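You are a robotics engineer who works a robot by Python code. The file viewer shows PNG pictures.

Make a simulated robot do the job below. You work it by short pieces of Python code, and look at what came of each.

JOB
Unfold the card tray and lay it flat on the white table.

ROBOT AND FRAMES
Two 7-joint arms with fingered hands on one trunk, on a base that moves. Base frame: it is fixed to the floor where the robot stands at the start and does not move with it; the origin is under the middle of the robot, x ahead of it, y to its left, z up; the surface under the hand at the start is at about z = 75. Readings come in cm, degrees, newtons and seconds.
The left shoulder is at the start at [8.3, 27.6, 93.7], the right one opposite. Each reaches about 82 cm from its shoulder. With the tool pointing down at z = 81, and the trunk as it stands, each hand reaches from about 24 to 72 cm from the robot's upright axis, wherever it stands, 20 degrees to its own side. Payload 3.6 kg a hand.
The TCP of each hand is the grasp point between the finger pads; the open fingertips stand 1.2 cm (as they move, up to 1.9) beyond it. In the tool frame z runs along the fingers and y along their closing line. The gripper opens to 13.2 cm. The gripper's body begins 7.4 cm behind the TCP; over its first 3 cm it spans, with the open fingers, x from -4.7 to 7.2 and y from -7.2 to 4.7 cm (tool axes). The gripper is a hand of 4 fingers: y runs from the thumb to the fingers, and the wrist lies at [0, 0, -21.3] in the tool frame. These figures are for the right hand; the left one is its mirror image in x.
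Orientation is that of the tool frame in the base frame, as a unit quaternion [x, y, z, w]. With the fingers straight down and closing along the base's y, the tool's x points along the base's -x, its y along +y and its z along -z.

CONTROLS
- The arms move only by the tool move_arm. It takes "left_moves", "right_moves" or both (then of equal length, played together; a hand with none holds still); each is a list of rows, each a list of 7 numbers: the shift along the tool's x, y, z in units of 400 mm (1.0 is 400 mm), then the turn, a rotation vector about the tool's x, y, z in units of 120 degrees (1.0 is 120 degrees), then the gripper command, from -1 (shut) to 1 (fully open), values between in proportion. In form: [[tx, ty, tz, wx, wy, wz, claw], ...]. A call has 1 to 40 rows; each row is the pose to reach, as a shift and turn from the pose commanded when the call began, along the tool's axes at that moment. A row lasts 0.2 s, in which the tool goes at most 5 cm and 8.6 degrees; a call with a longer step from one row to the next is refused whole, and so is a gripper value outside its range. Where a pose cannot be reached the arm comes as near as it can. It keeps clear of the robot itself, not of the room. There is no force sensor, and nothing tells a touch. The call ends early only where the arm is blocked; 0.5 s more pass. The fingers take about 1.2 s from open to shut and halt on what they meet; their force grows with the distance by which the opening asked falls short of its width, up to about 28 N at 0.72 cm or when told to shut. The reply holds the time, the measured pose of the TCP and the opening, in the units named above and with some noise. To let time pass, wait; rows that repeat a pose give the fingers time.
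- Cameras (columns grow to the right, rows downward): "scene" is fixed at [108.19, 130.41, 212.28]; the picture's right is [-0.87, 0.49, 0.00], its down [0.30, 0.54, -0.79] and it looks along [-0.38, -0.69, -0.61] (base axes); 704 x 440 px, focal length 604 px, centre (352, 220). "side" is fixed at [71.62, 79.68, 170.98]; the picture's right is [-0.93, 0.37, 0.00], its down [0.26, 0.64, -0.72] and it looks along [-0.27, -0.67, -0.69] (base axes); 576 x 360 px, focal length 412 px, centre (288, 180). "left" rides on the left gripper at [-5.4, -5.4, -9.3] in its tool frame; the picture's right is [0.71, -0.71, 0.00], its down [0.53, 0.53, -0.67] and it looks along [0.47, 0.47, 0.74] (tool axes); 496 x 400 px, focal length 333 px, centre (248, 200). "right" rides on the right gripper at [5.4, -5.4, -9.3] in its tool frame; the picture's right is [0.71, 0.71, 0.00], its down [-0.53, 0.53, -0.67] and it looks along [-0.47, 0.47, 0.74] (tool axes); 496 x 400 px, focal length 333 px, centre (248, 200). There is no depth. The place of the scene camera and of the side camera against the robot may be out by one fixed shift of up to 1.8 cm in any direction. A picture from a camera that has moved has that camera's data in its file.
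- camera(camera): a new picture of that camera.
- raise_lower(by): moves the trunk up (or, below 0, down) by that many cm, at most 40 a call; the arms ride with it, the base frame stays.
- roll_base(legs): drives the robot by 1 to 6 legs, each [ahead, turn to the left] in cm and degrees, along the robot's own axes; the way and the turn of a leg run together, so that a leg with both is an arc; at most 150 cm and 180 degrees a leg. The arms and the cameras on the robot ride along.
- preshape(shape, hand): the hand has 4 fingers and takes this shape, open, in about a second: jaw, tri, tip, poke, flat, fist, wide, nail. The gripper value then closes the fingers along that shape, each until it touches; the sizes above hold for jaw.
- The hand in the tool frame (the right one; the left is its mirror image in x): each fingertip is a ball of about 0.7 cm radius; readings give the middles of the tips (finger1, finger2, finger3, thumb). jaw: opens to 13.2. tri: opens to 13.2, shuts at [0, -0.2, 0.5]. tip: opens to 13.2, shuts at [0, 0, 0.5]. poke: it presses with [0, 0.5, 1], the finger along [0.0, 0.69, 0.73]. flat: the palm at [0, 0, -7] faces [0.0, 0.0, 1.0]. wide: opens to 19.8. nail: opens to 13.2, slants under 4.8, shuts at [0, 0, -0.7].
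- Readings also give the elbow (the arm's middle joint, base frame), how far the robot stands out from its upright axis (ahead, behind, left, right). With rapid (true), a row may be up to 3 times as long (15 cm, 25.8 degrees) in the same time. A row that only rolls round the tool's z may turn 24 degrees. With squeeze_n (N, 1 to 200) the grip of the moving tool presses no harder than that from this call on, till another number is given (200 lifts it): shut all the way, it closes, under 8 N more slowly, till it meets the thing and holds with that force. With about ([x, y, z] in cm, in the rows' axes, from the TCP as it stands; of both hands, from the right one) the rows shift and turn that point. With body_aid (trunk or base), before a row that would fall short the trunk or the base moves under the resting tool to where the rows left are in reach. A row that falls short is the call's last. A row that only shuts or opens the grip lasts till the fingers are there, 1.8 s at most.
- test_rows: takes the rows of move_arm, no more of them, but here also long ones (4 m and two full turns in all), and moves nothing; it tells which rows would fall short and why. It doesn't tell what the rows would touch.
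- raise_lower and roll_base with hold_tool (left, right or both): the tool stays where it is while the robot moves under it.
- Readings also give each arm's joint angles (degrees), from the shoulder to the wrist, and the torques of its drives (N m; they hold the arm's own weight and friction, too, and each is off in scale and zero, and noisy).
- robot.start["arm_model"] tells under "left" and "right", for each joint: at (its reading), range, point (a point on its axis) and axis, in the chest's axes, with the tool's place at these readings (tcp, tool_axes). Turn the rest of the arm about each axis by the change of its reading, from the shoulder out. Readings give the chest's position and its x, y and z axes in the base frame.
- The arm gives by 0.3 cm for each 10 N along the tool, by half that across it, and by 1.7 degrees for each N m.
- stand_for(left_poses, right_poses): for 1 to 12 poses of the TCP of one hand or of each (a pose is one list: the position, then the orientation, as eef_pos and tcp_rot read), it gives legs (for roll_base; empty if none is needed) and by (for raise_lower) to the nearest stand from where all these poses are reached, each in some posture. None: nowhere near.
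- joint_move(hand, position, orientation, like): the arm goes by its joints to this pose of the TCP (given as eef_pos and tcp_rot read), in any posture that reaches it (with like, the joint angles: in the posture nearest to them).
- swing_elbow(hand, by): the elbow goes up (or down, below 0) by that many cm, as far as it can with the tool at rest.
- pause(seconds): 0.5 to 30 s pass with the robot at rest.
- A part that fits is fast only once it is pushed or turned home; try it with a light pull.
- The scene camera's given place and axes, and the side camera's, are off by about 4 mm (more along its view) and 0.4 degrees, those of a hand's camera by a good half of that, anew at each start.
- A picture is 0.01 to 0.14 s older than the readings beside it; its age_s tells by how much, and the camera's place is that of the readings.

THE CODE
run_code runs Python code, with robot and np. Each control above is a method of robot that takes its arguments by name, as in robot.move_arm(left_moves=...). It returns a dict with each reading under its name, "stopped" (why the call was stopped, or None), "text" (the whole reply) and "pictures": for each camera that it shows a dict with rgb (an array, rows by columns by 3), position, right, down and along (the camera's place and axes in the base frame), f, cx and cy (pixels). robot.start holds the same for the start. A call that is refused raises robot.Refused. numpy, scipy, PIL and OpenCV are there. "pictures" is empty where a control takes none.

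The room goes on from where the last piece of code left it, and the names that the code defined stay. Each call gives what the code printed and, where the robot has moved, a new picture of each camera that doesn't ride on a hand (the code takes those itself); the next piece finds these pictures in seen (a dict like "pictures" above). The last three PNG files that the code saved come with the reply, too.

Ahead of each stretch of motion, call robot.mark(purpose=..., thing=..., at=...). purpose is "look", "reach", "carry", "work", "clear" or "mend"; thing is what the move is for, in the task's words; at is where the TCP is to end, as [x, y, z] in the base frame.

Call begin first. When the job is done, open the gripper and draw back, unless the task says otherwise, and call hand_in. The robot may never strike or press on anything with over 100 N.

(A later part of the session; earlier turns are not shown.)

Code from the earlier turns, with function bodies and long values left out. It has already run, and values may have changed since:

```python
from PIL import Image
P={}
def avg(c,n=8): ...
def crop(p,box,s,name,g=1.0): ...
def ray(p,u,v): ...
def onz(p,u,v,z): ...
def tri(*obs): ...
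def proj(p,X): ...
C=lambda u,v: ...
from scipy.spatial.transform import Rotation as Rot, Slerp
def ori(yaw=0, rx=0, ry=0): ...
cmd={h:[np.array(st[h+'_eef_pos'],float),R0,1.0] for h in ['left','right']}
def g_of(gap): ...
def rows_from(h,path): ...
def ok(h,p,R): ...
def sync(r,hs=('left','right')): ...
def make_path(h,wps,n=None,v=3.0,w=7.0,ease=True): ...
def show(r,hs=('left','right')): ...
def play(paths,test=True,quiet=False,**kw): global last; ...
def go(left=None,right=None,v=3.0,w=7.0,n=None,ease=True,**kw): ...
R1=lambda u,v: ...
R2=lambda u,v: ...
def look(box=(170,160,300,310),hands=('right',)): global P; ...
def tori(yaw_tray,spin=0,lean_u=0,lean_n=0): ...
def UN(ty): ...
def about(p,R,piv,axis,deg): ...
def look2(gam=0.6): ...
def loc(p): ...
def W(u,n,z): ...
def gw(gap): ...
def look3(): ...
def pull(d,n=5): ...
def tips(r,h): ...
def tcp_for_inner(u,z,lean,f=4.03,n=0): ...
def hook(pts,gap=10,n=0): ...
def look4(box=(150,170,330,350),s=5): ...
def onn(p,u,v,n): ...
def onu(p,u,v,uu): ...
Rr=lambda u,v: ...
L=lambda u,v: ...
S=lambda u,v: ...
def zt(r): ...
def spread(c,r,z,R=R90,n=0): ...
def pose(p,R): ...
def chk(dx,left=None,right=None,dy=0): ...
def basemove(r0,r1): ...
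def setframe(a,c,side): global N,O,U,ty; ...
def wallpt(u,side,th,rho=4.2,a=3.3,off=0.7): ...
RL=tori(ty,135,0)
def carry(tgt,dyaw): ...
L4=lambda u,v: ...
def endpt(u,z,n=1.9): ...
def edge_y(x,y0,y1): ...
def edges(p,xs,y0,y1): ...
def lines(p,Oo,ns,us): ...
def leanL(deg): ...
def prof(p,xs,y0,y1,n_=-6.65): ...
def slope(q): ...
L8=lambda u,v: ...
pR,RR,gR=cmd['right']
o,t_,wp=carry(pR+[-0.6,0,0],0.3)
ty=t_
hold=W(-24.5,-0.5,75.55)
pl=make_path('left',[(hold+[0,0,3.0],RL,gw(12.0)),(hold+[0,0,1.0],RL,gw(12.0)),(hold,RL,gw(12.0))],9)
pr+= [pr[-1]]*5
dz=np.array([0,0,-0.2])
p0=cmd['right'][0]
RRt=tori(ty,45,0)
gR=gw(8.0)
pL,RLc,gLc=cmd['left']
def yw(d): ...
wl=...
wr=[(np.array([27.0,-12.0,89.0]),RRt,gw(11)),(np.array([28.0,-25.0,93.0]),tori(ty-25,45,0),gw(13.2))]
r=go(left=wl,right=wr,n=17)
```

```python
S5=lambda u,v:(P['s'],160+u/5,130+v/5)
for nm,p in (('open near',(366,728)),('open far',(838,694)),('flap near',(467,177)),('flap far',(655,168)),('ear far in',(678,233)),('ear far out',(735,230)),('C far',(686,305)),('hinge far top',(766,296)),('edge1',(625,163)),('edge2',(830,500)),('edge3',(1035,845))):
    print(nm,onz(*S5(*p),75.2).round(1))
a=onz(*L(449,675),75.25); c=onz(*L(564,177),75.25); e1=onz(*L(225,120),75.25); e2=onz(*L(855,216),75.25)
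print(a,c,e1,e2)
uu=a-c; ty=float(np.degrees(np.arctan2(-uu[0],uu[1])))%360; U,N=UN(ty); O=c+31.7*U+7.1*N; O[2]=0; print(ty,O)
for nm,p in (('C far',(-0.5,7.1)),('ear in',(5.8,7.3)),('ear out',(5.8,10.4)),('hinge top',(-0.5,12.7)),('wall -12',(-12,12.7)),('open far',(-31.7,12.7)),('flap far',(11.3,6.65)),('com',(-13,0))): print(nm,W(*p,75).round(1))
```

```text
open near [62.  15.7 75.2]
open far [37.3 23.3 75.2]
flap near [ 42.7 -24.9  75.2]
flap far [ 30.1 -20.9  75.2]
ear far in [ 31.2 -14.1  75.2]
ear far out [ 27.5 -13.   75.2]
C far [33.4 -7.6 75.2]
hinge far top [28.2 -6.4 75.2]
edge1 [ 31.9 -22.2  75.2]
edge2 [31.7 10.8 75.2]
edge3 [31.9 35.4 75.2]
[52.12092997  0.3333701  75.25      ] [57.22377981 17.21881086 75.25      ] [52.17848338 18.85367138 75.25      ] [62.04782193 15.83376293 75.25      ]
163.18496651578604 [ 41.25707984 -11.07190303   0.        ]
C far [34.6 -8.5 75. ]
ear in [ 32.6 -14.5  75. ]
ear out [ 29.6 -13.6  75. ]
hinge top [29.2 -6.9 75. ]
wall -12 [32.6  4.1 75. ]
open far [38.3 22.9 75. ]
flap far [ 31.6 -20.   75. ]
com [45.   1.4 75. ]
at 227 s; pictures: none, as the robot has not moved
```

```python
pL,RLc,gLc=cmd['left']
g0=W(-11,1.5,75.65); print(g0)
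robot.mark(purpose='mend',thing='card tray (new hold at its middle)',at=g0.tolist())
r=go(left=[(pL+[-1.0,-1.2,2.6],RLc,gLc),(g0+[1.0,1.2,3.0],RLc,gLc),(g0+[0,0,1.0],RLc,gLc),(g0,RLc,gLc)],n=12,quiet=True)
g1=g0+[9.5,8.5,0]
robot.mark(purpose='carry',thing='card tray (flat onto the white table)',at=g1.tolist())
r=go(left=[(g1,RLc,gLc)],n=12)
look4((160,130,380,300),5)
```

```text
[43.00332709 -0.10829867 75.65      ]
left pos [52.33  8.16 76.31] err [-0.17 -0.23  0.66] rot err [ 0.1 -0.1  0.2] gap 12.0
   tips [[48.28, 13.49, 75.9], [46.91, 4.1, 75.83], [56.34, 2.81, 75.84], [57.72, 12.26, 75.81]]
   q [122.3, 32.5, -111.3, 71.0, -54.3, 70.0, 88.3] tau [10.52, 4.63, 1.61, -2.41, -0.76, -0.07, -0.08] elbow [32.93, 28.3, 105.85]
t 232.9 stopped: None
at 233 s; pictures: scene, side, a.png, b.png, c.png
```

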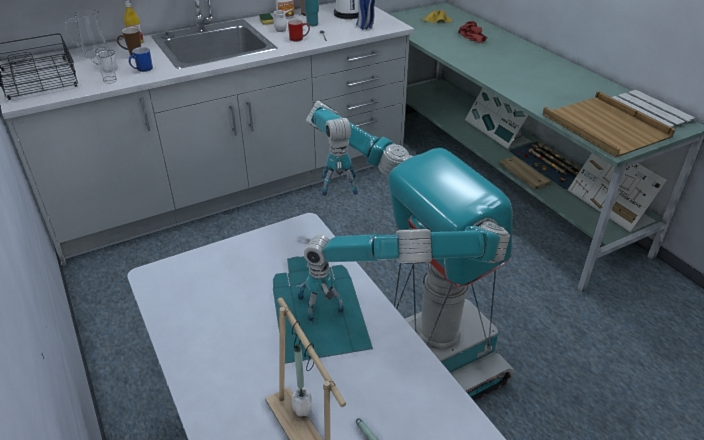

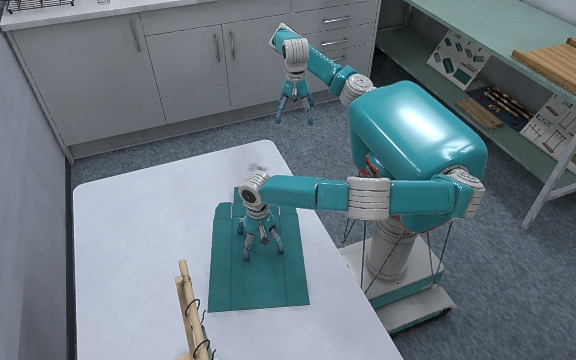

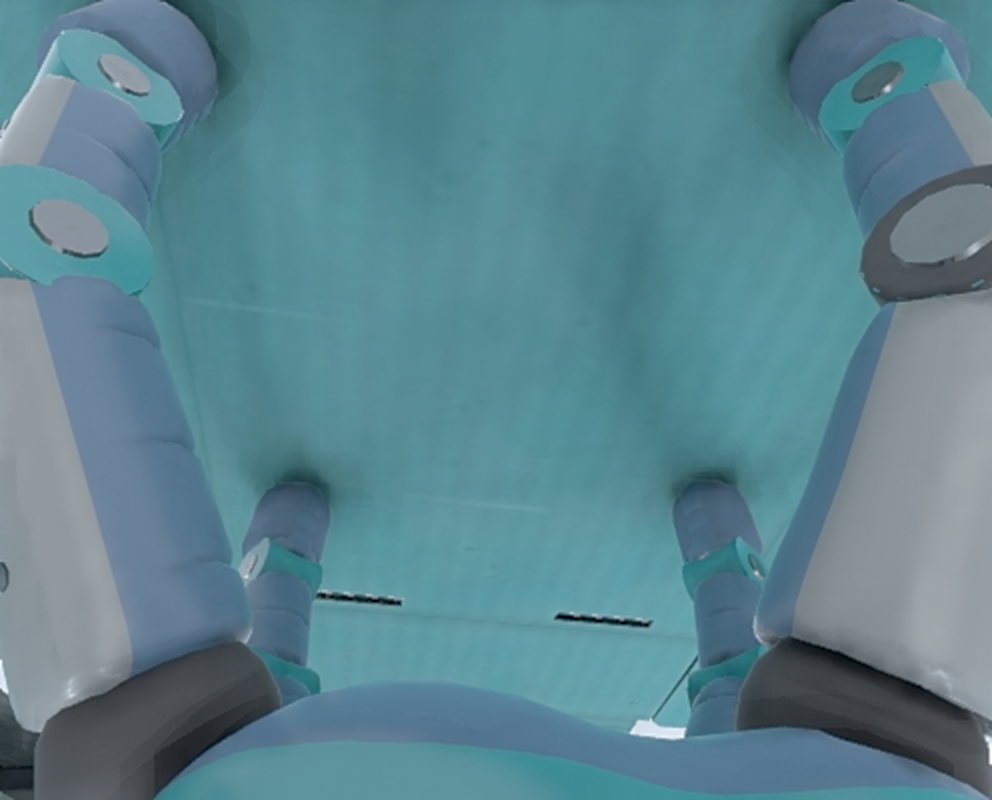

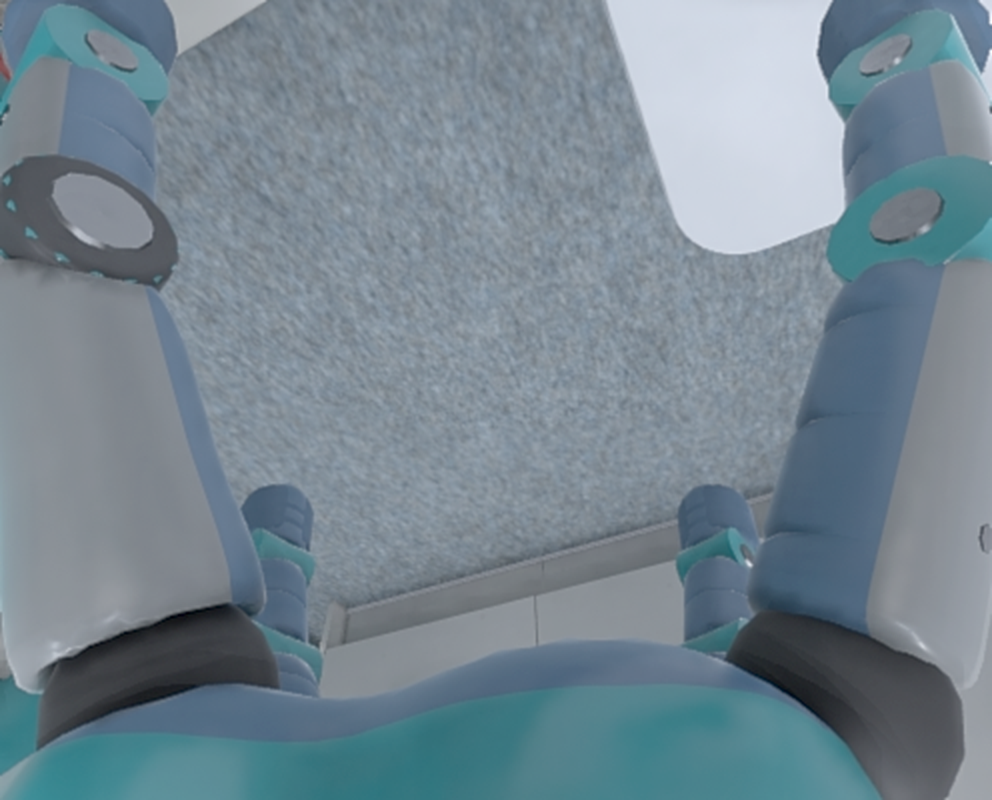

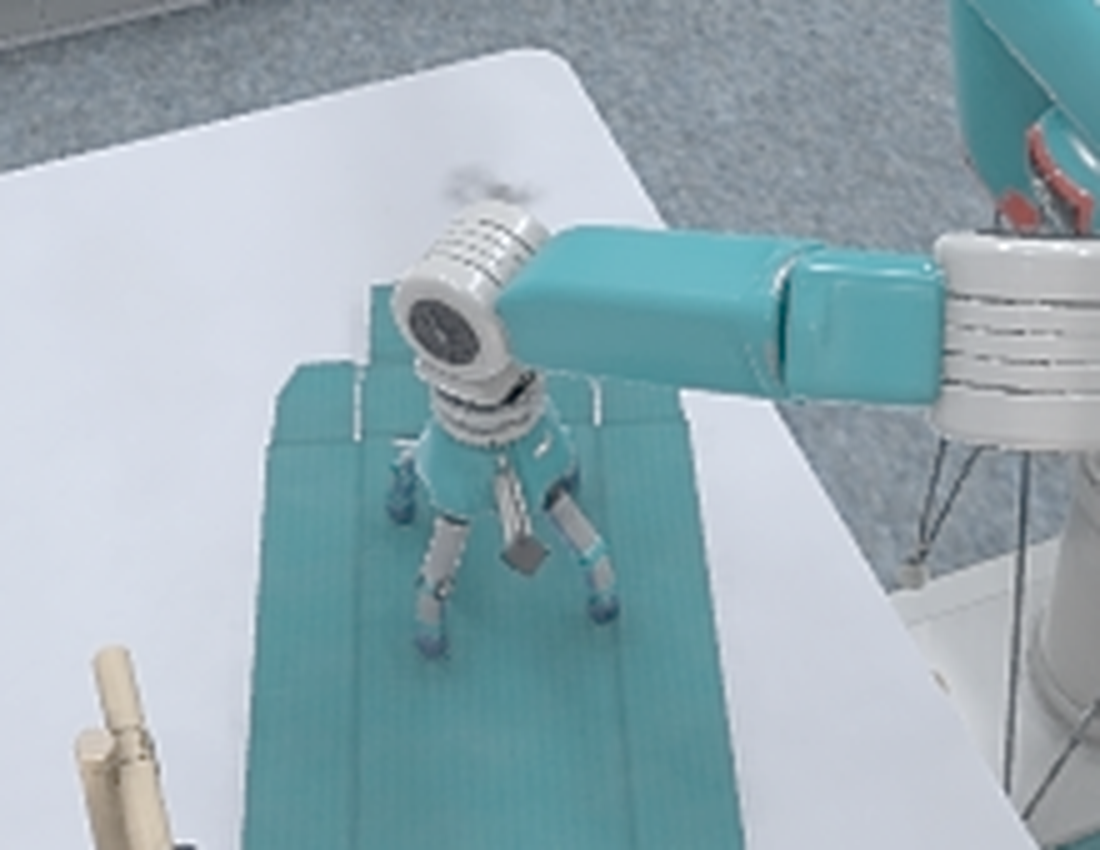

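```python
pL,RLc,gLc=cmd['left']
end=np.array([40.0,38.0,95.0])
robot.mark(purpose='clear',thing='card tray',at=end.tolist())
r=go(left=[(pL+[0,0,3.5],RLc,gLc),(np.array([48.0,18.0,88.0]),RLc,gw(13.5)),(end,RLc,gw(15.0))],v=3.4)
P['l']=avg('left',8); P['s']=avg('side',16); P['c']=avg('scene',16)
crop(P['l'],(0,0,496,400),2,'a.png',0.6)
crop(P['s'],(185,170,335,325),6,'b.png',0.6)
crop(P['c'],(250,235,400,380),6,'c.png',0.6)
```

```text
left pos [39.74 37.78 95.19] err [-0.26 -0.22  0.19] rot err [-0.1 -0.1  0.3] gap 14.65
   tips [[34.64, 44.26, 95.18], [33.31, 32.83, 95.14], [44.77, 31.32, 95.24], [46.25, 42.77, 95.17]]
   q [145.2, 88.4, -113.3, 99.4, -58.6, 97.5, 71.5] tau [8.66, -4.27, 5.49, -2.63, -0.05, 0.03, -0.03] elbow [14.8, 51.97, 111.11]
t 236.5 stopped: None
at 237 s; pictures: scene, side, a.png, b.png, c.png
```

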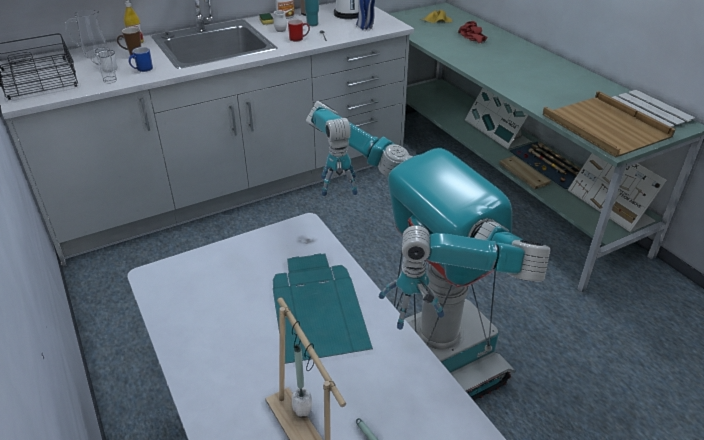

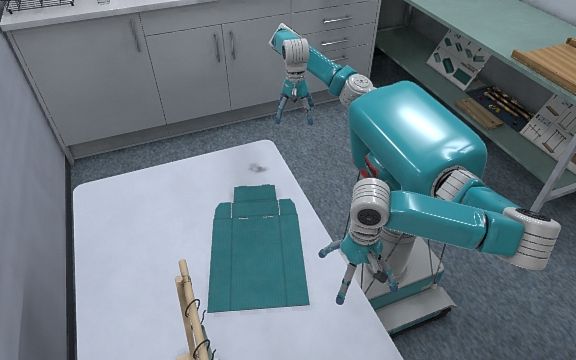

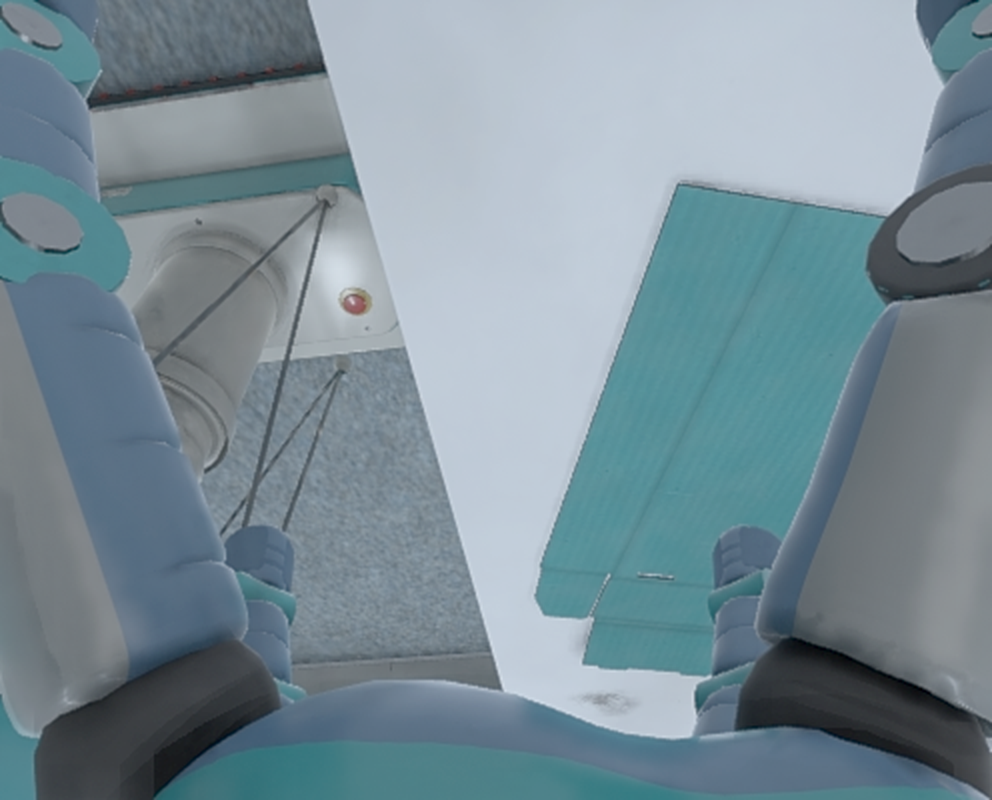

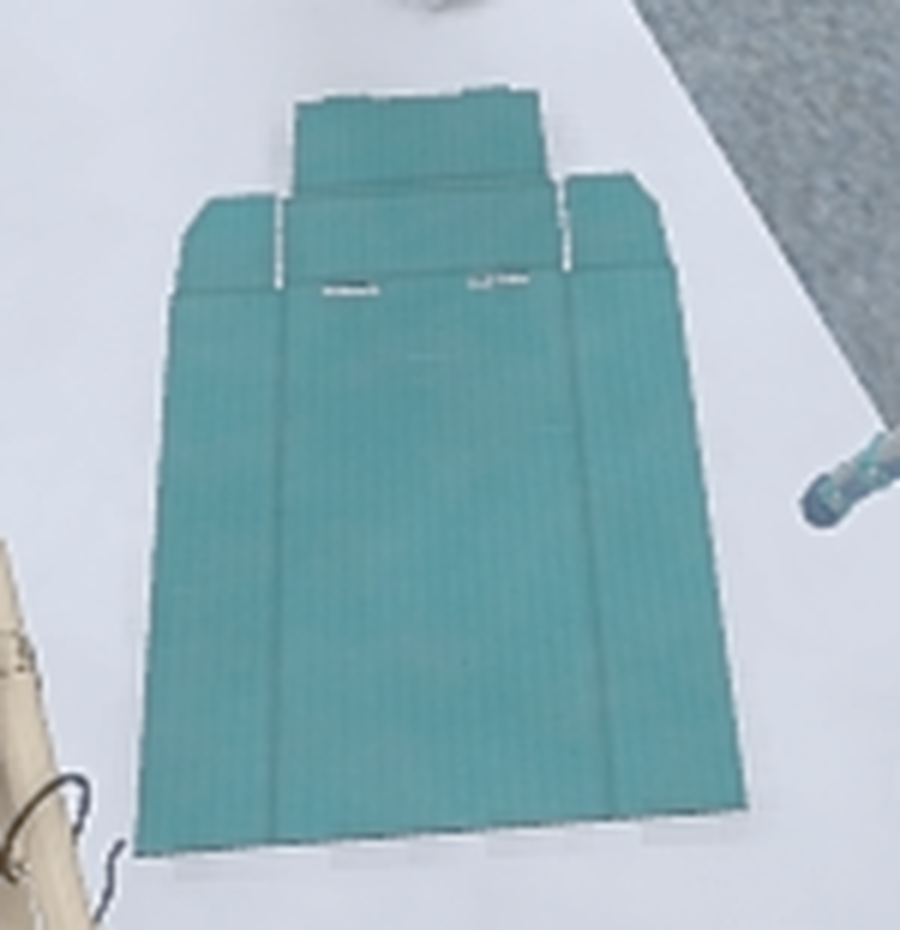

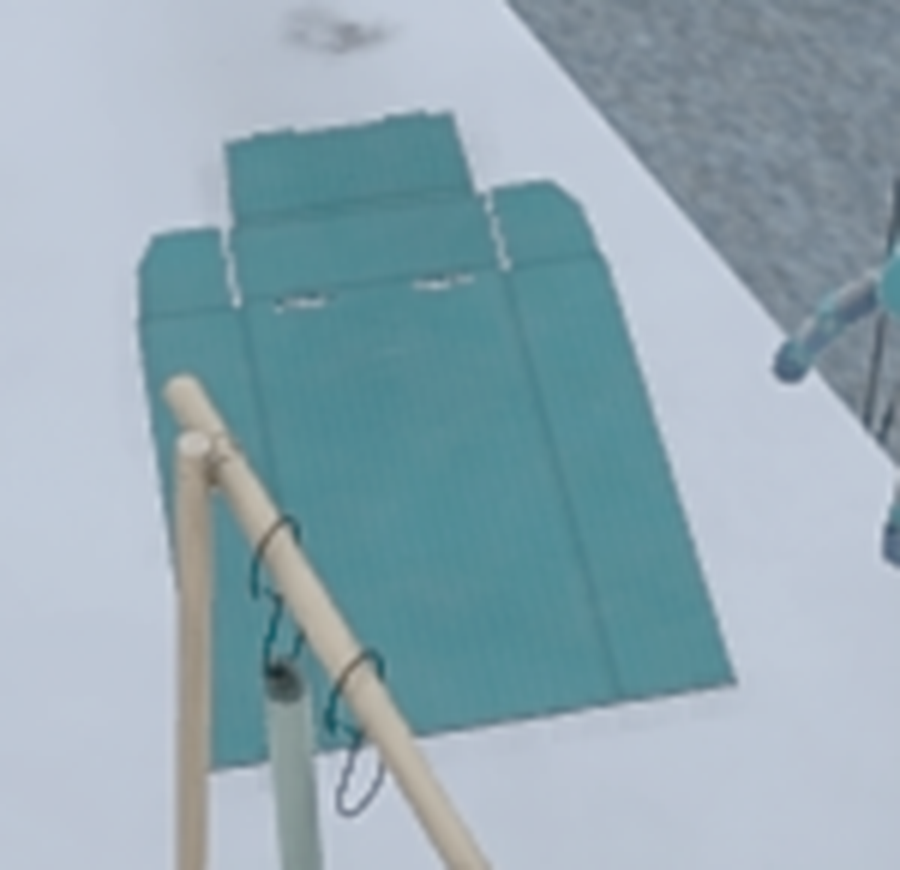

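```python
S6=lambda u,v:(P['s'],185+u/6,170+v/6)
for nm,l,s in (('open corner',(680,184),(747,807)),('open crease',(797,204),(615,815)),('ear hinge',(540,565),(676,266)),('C',(610,574),(568,270)),('ear tip',(545,614),(630,174)),('flap tip',(583,664),(539,91))):
    print(nm,tri(L(*l),S6(*s)))
a=robot.start['pictures']['scene']['rgb']; b=P['c']['rgb']
Image.fromarray(np.vstack([a,b])).resize((1056,1320)).save('a.png')
```

```text
open corner (array([46.84, 32.36, 77.26]), [np.float64(0.0), np.float64(0.0)])
open crease (array([52.03, 30.54, 76.97]), [np.float64(0.05), np.float64(0.05)])
ear hinge (array([37.89,  2.8 , 75.9 ]), [np.float64(0.48), np.float64(0.48)])
C (array([43.08,  1.12, 76.04]), [np.float64(0.43), np.float64(0.43)])
ear tip (array([37.64, -4.15, 75.87]), [np.float64(0.48), np.float64(0.48)])
flap tip (array([ 40.3 , -10.71,  77.05]), [np.float64(0.47), np.float64(0.47)])
at 237 s; pictures: a.png
```

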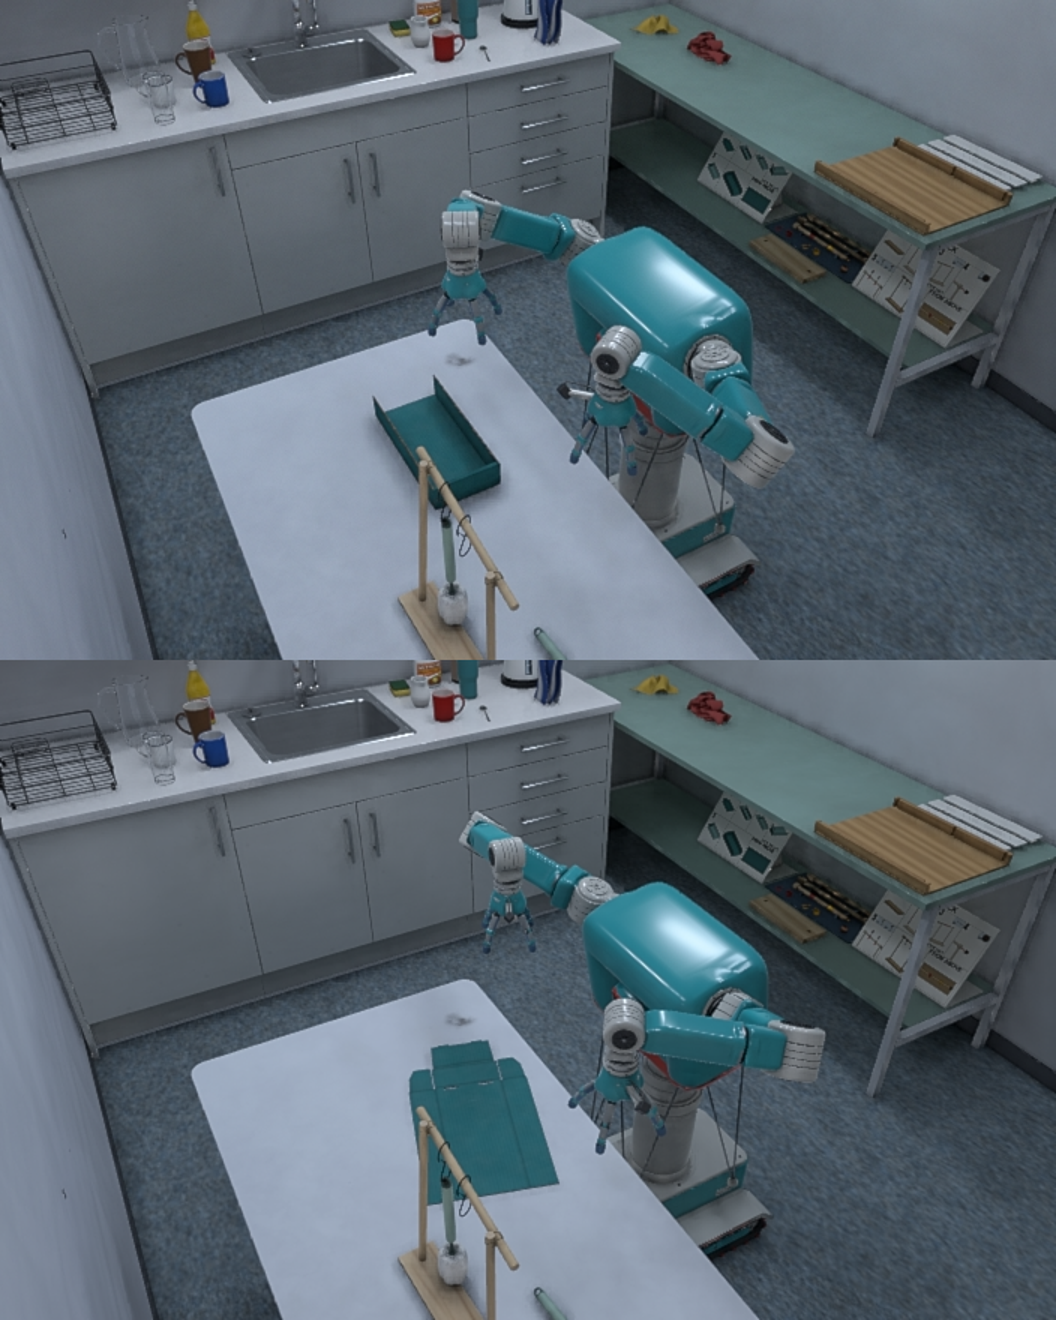

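```python
pts={k:onz(*L(*p),75.25) for k,p in dict(oc=(680,184),ocr=(797,204),eh=(540,565),C=(610,574),et=(545,614),ft=(583,664)).items()}
print({k:v.round(2).tolist() for k,v in pts.items()})
d=lambda a,b:round(float(np.linalg.norm(pts[a]-pts[b])),2)
print('wall width',d('oc','ocr'),d('eh','C'),'(5.6)  length',d('oc','eh'),d('ocr','C'),'(31.1)  C to flap tip',d('C','ft'),'(11.8)')
Ps=dict(P['s']); sh=np.mean([pts[k]-onz(*S6(*s),75.25) for k,s in (('ocr',(615,815)),('C',(568,270)))],0); print('side offset',sh.round(2))
Ps['position']=P['s']['position']+sh
for nm,l,s in (('open corner',(680,184),(747,807)),('open crease',(797,204),(615,815)),('ear hinge',(540,565),(676,266)),('C',(610,574),(568,270)),('ear tip',(545,614),(630,174)),('flap tip',(583,664),(539,91))):
    print(nm,tri(L(*l),(Ps,185+s[0]/6,170+s[1]/6)))
```

```text
{'oc': [47.29, 31.39, 75.25], 'ocr': [52.73, 29.67, 75.25], 'eh': [38.23, 2.38, 75.25], 'C': [43.45, 0.44, 75.25], 'et': [38.0, -4.66, 75.25], 'ft': [40.68, -13.75, 75.25]}
wall width 5.71 5.56 (5.6)  length 30.4 30.67 (31.1)  C to flap tip 14.45 (11.8)
side offset [1.03 0.21 0.  ]
open corner (array([47.3 , 31.43, 75.16]), [np.float64(0.07), np.float64(0.07)])
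open crease (array([52.69, 29.77, 75.31]), [np.float64(0.06), np.float64(0.06)])
ear hinge (array([38.17,  1.95, 74.99]), [np.float64(0.05), np.float64(0.05)])
C (array([43.45,  0.18, 75.09]), [np.float64(0.01), np.float64(0.01)])
ear tip (array([37.95, -4.93, 75.12]), [np.float64(0.04), np.float64(0.04)])
flap tip (array([ 40.66, -11.49,  76.38]), [np.float64(0.03), np.float64(0.03)])
at 237 s; pictures: none, as the robot has not moved
```

```python
P['l']=avg('left',24)
crop(P['l'],(262,275,362,345),10,'a.png',0.7)
```

```text
at 237 s; pictures: a.png
```

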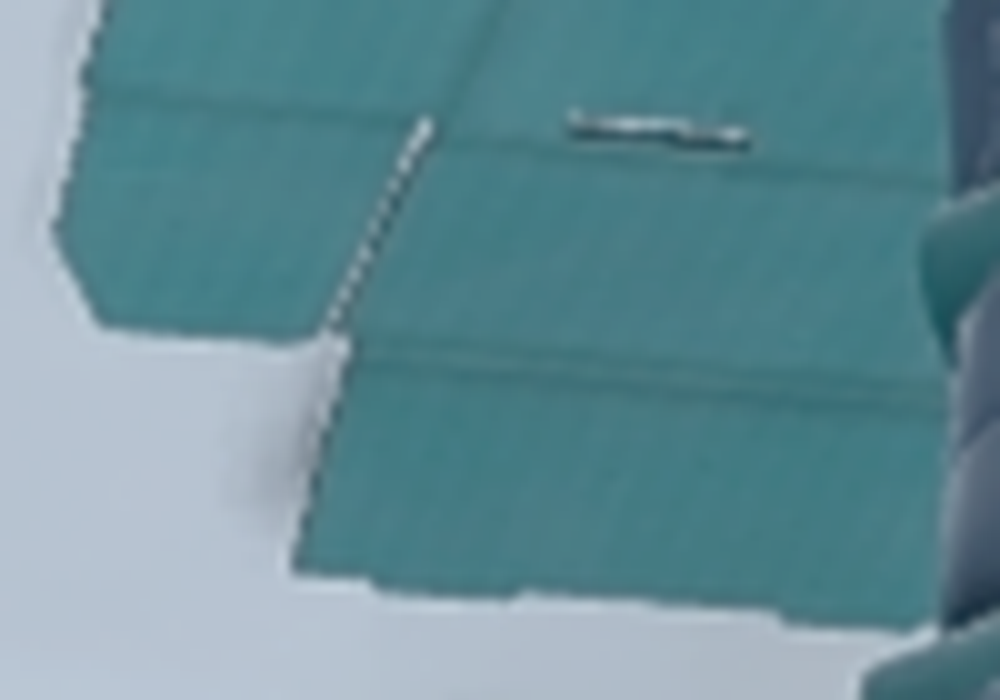

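```python
L10=lambda u,v:(P['l'],262+u/10,275+v/10)
c=onz(*L10(445,140),75.25); uu=pts['C']-pts['ocr']; uu/=np.linalg.norm(uu)
def at(px,du):
    o,dv=ray(*L10(*px)); t=((c-o)@uu+du)/(dv@uu); return o+t*dv
A=at((355,338),5.65); B=at((348,362),6.31); T=at((294,571),11.68)
print(c.round(2),A.round(2),B.round(2),T.round(2))
print('end wall',np.degrees(np.arcsin((A[2]-c[2])/5.65)).round(1),'strip',np.degrees(np.arcsin((B[2]-A[2])/0.66)).round(1),'flap',np.degrees(np.arcsin((T[2]-B[2])/5.4)).round(1))
```

```text
[43.66 -0.14 75.25] [42.06 -5.56 75.39] [41.91 -6.2  75.45] [ 40.67 -11.44  76.4 ]
end wall 1.4 strip 5.1 flap 10.2
at 237 s; pictures: none, as the robot has not moved
```

```python
def tipedge(p):
    im=p['rgb'].astype(float); out=[]
    for x in range(316,338,3):
        t=im[329:341,x,1]-im[329:341,x,0]; out.append(329+np.clip((t-t[-2:].mean())/(t[:3].mean()-t[-2:].mean()),0,1).sum())
    return round(float(np.mean(out)),2)
print(tipedge(P['l']))
robot.pause(seconds=8)
print(tipedge(avg('left',24)))
```

```text
334.83
335.52
at 245 s; pictures: scene, side
```

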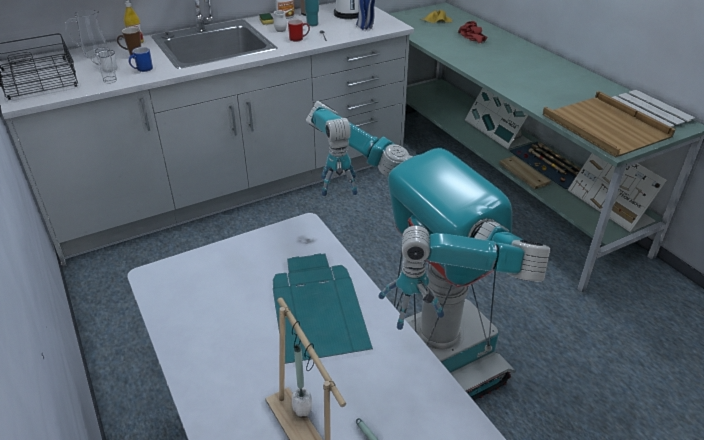

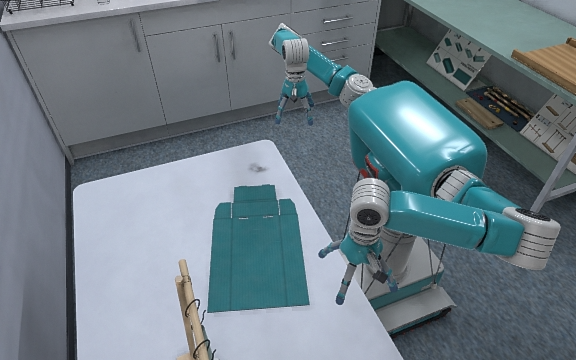

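```python
def e_(p,xs,y0,y1,flip=False):
    im=p['rgb'].astype(float); out=[]
    for x in xs:
        t=im[y0:y1,x,1]-im[y0:y1,x,0]
        if flip: t=t[::-1]
        s=np.clip((t-t[-2:].mean())/(t[:3].mean()-t[-2:].mean()),0,1).sum()
        out.append(y1-s if flip else y0+s)
    return round(float(np.mean(out)),2)
def meas(l,s): return dict(flapL=e_(l,range(316,338),329,341),earL=e_(l,range(275,290),302,314),flapS=e_(s,range(248,261),181,192,True),earS=e_(s,range(281,289),194,205,True))
print(meas(P['l'],P['s']))
print(meas(avg('left',24),avg('side',24)))
robot.pause(seconds=10)
print(meas(avg('left',24),avg('side',24)))
```

```text
{'flapL': 334.84, 'earL': 308.42, 'flapS': 186.39, 'earS': 199.34}
{'flapL': 335.49, 'earL': 308.93, 'flapS': 186.39, 'earS': 199.35}
{'flapL': 335.45, 'earL': 308.92, 'flapS': 186.37, 'earS': 199.35}
at 255 s; pictures: scene, side
```

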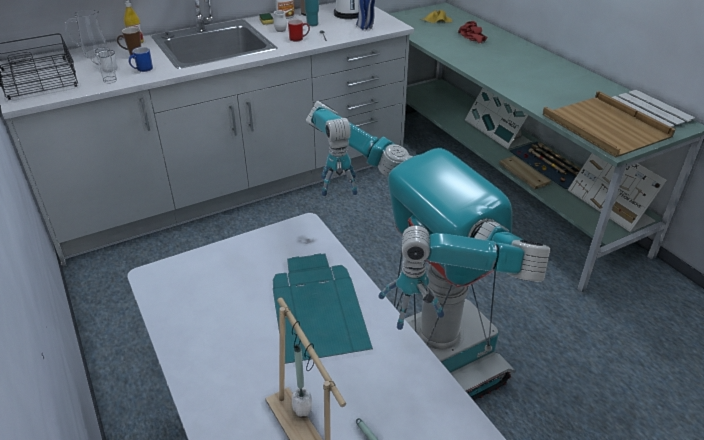

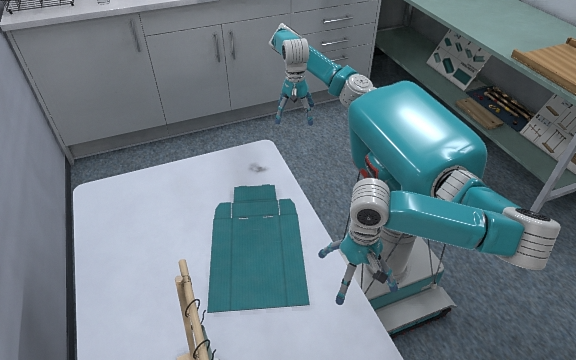

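Request:
hand_in()

```text
Handed in.
```

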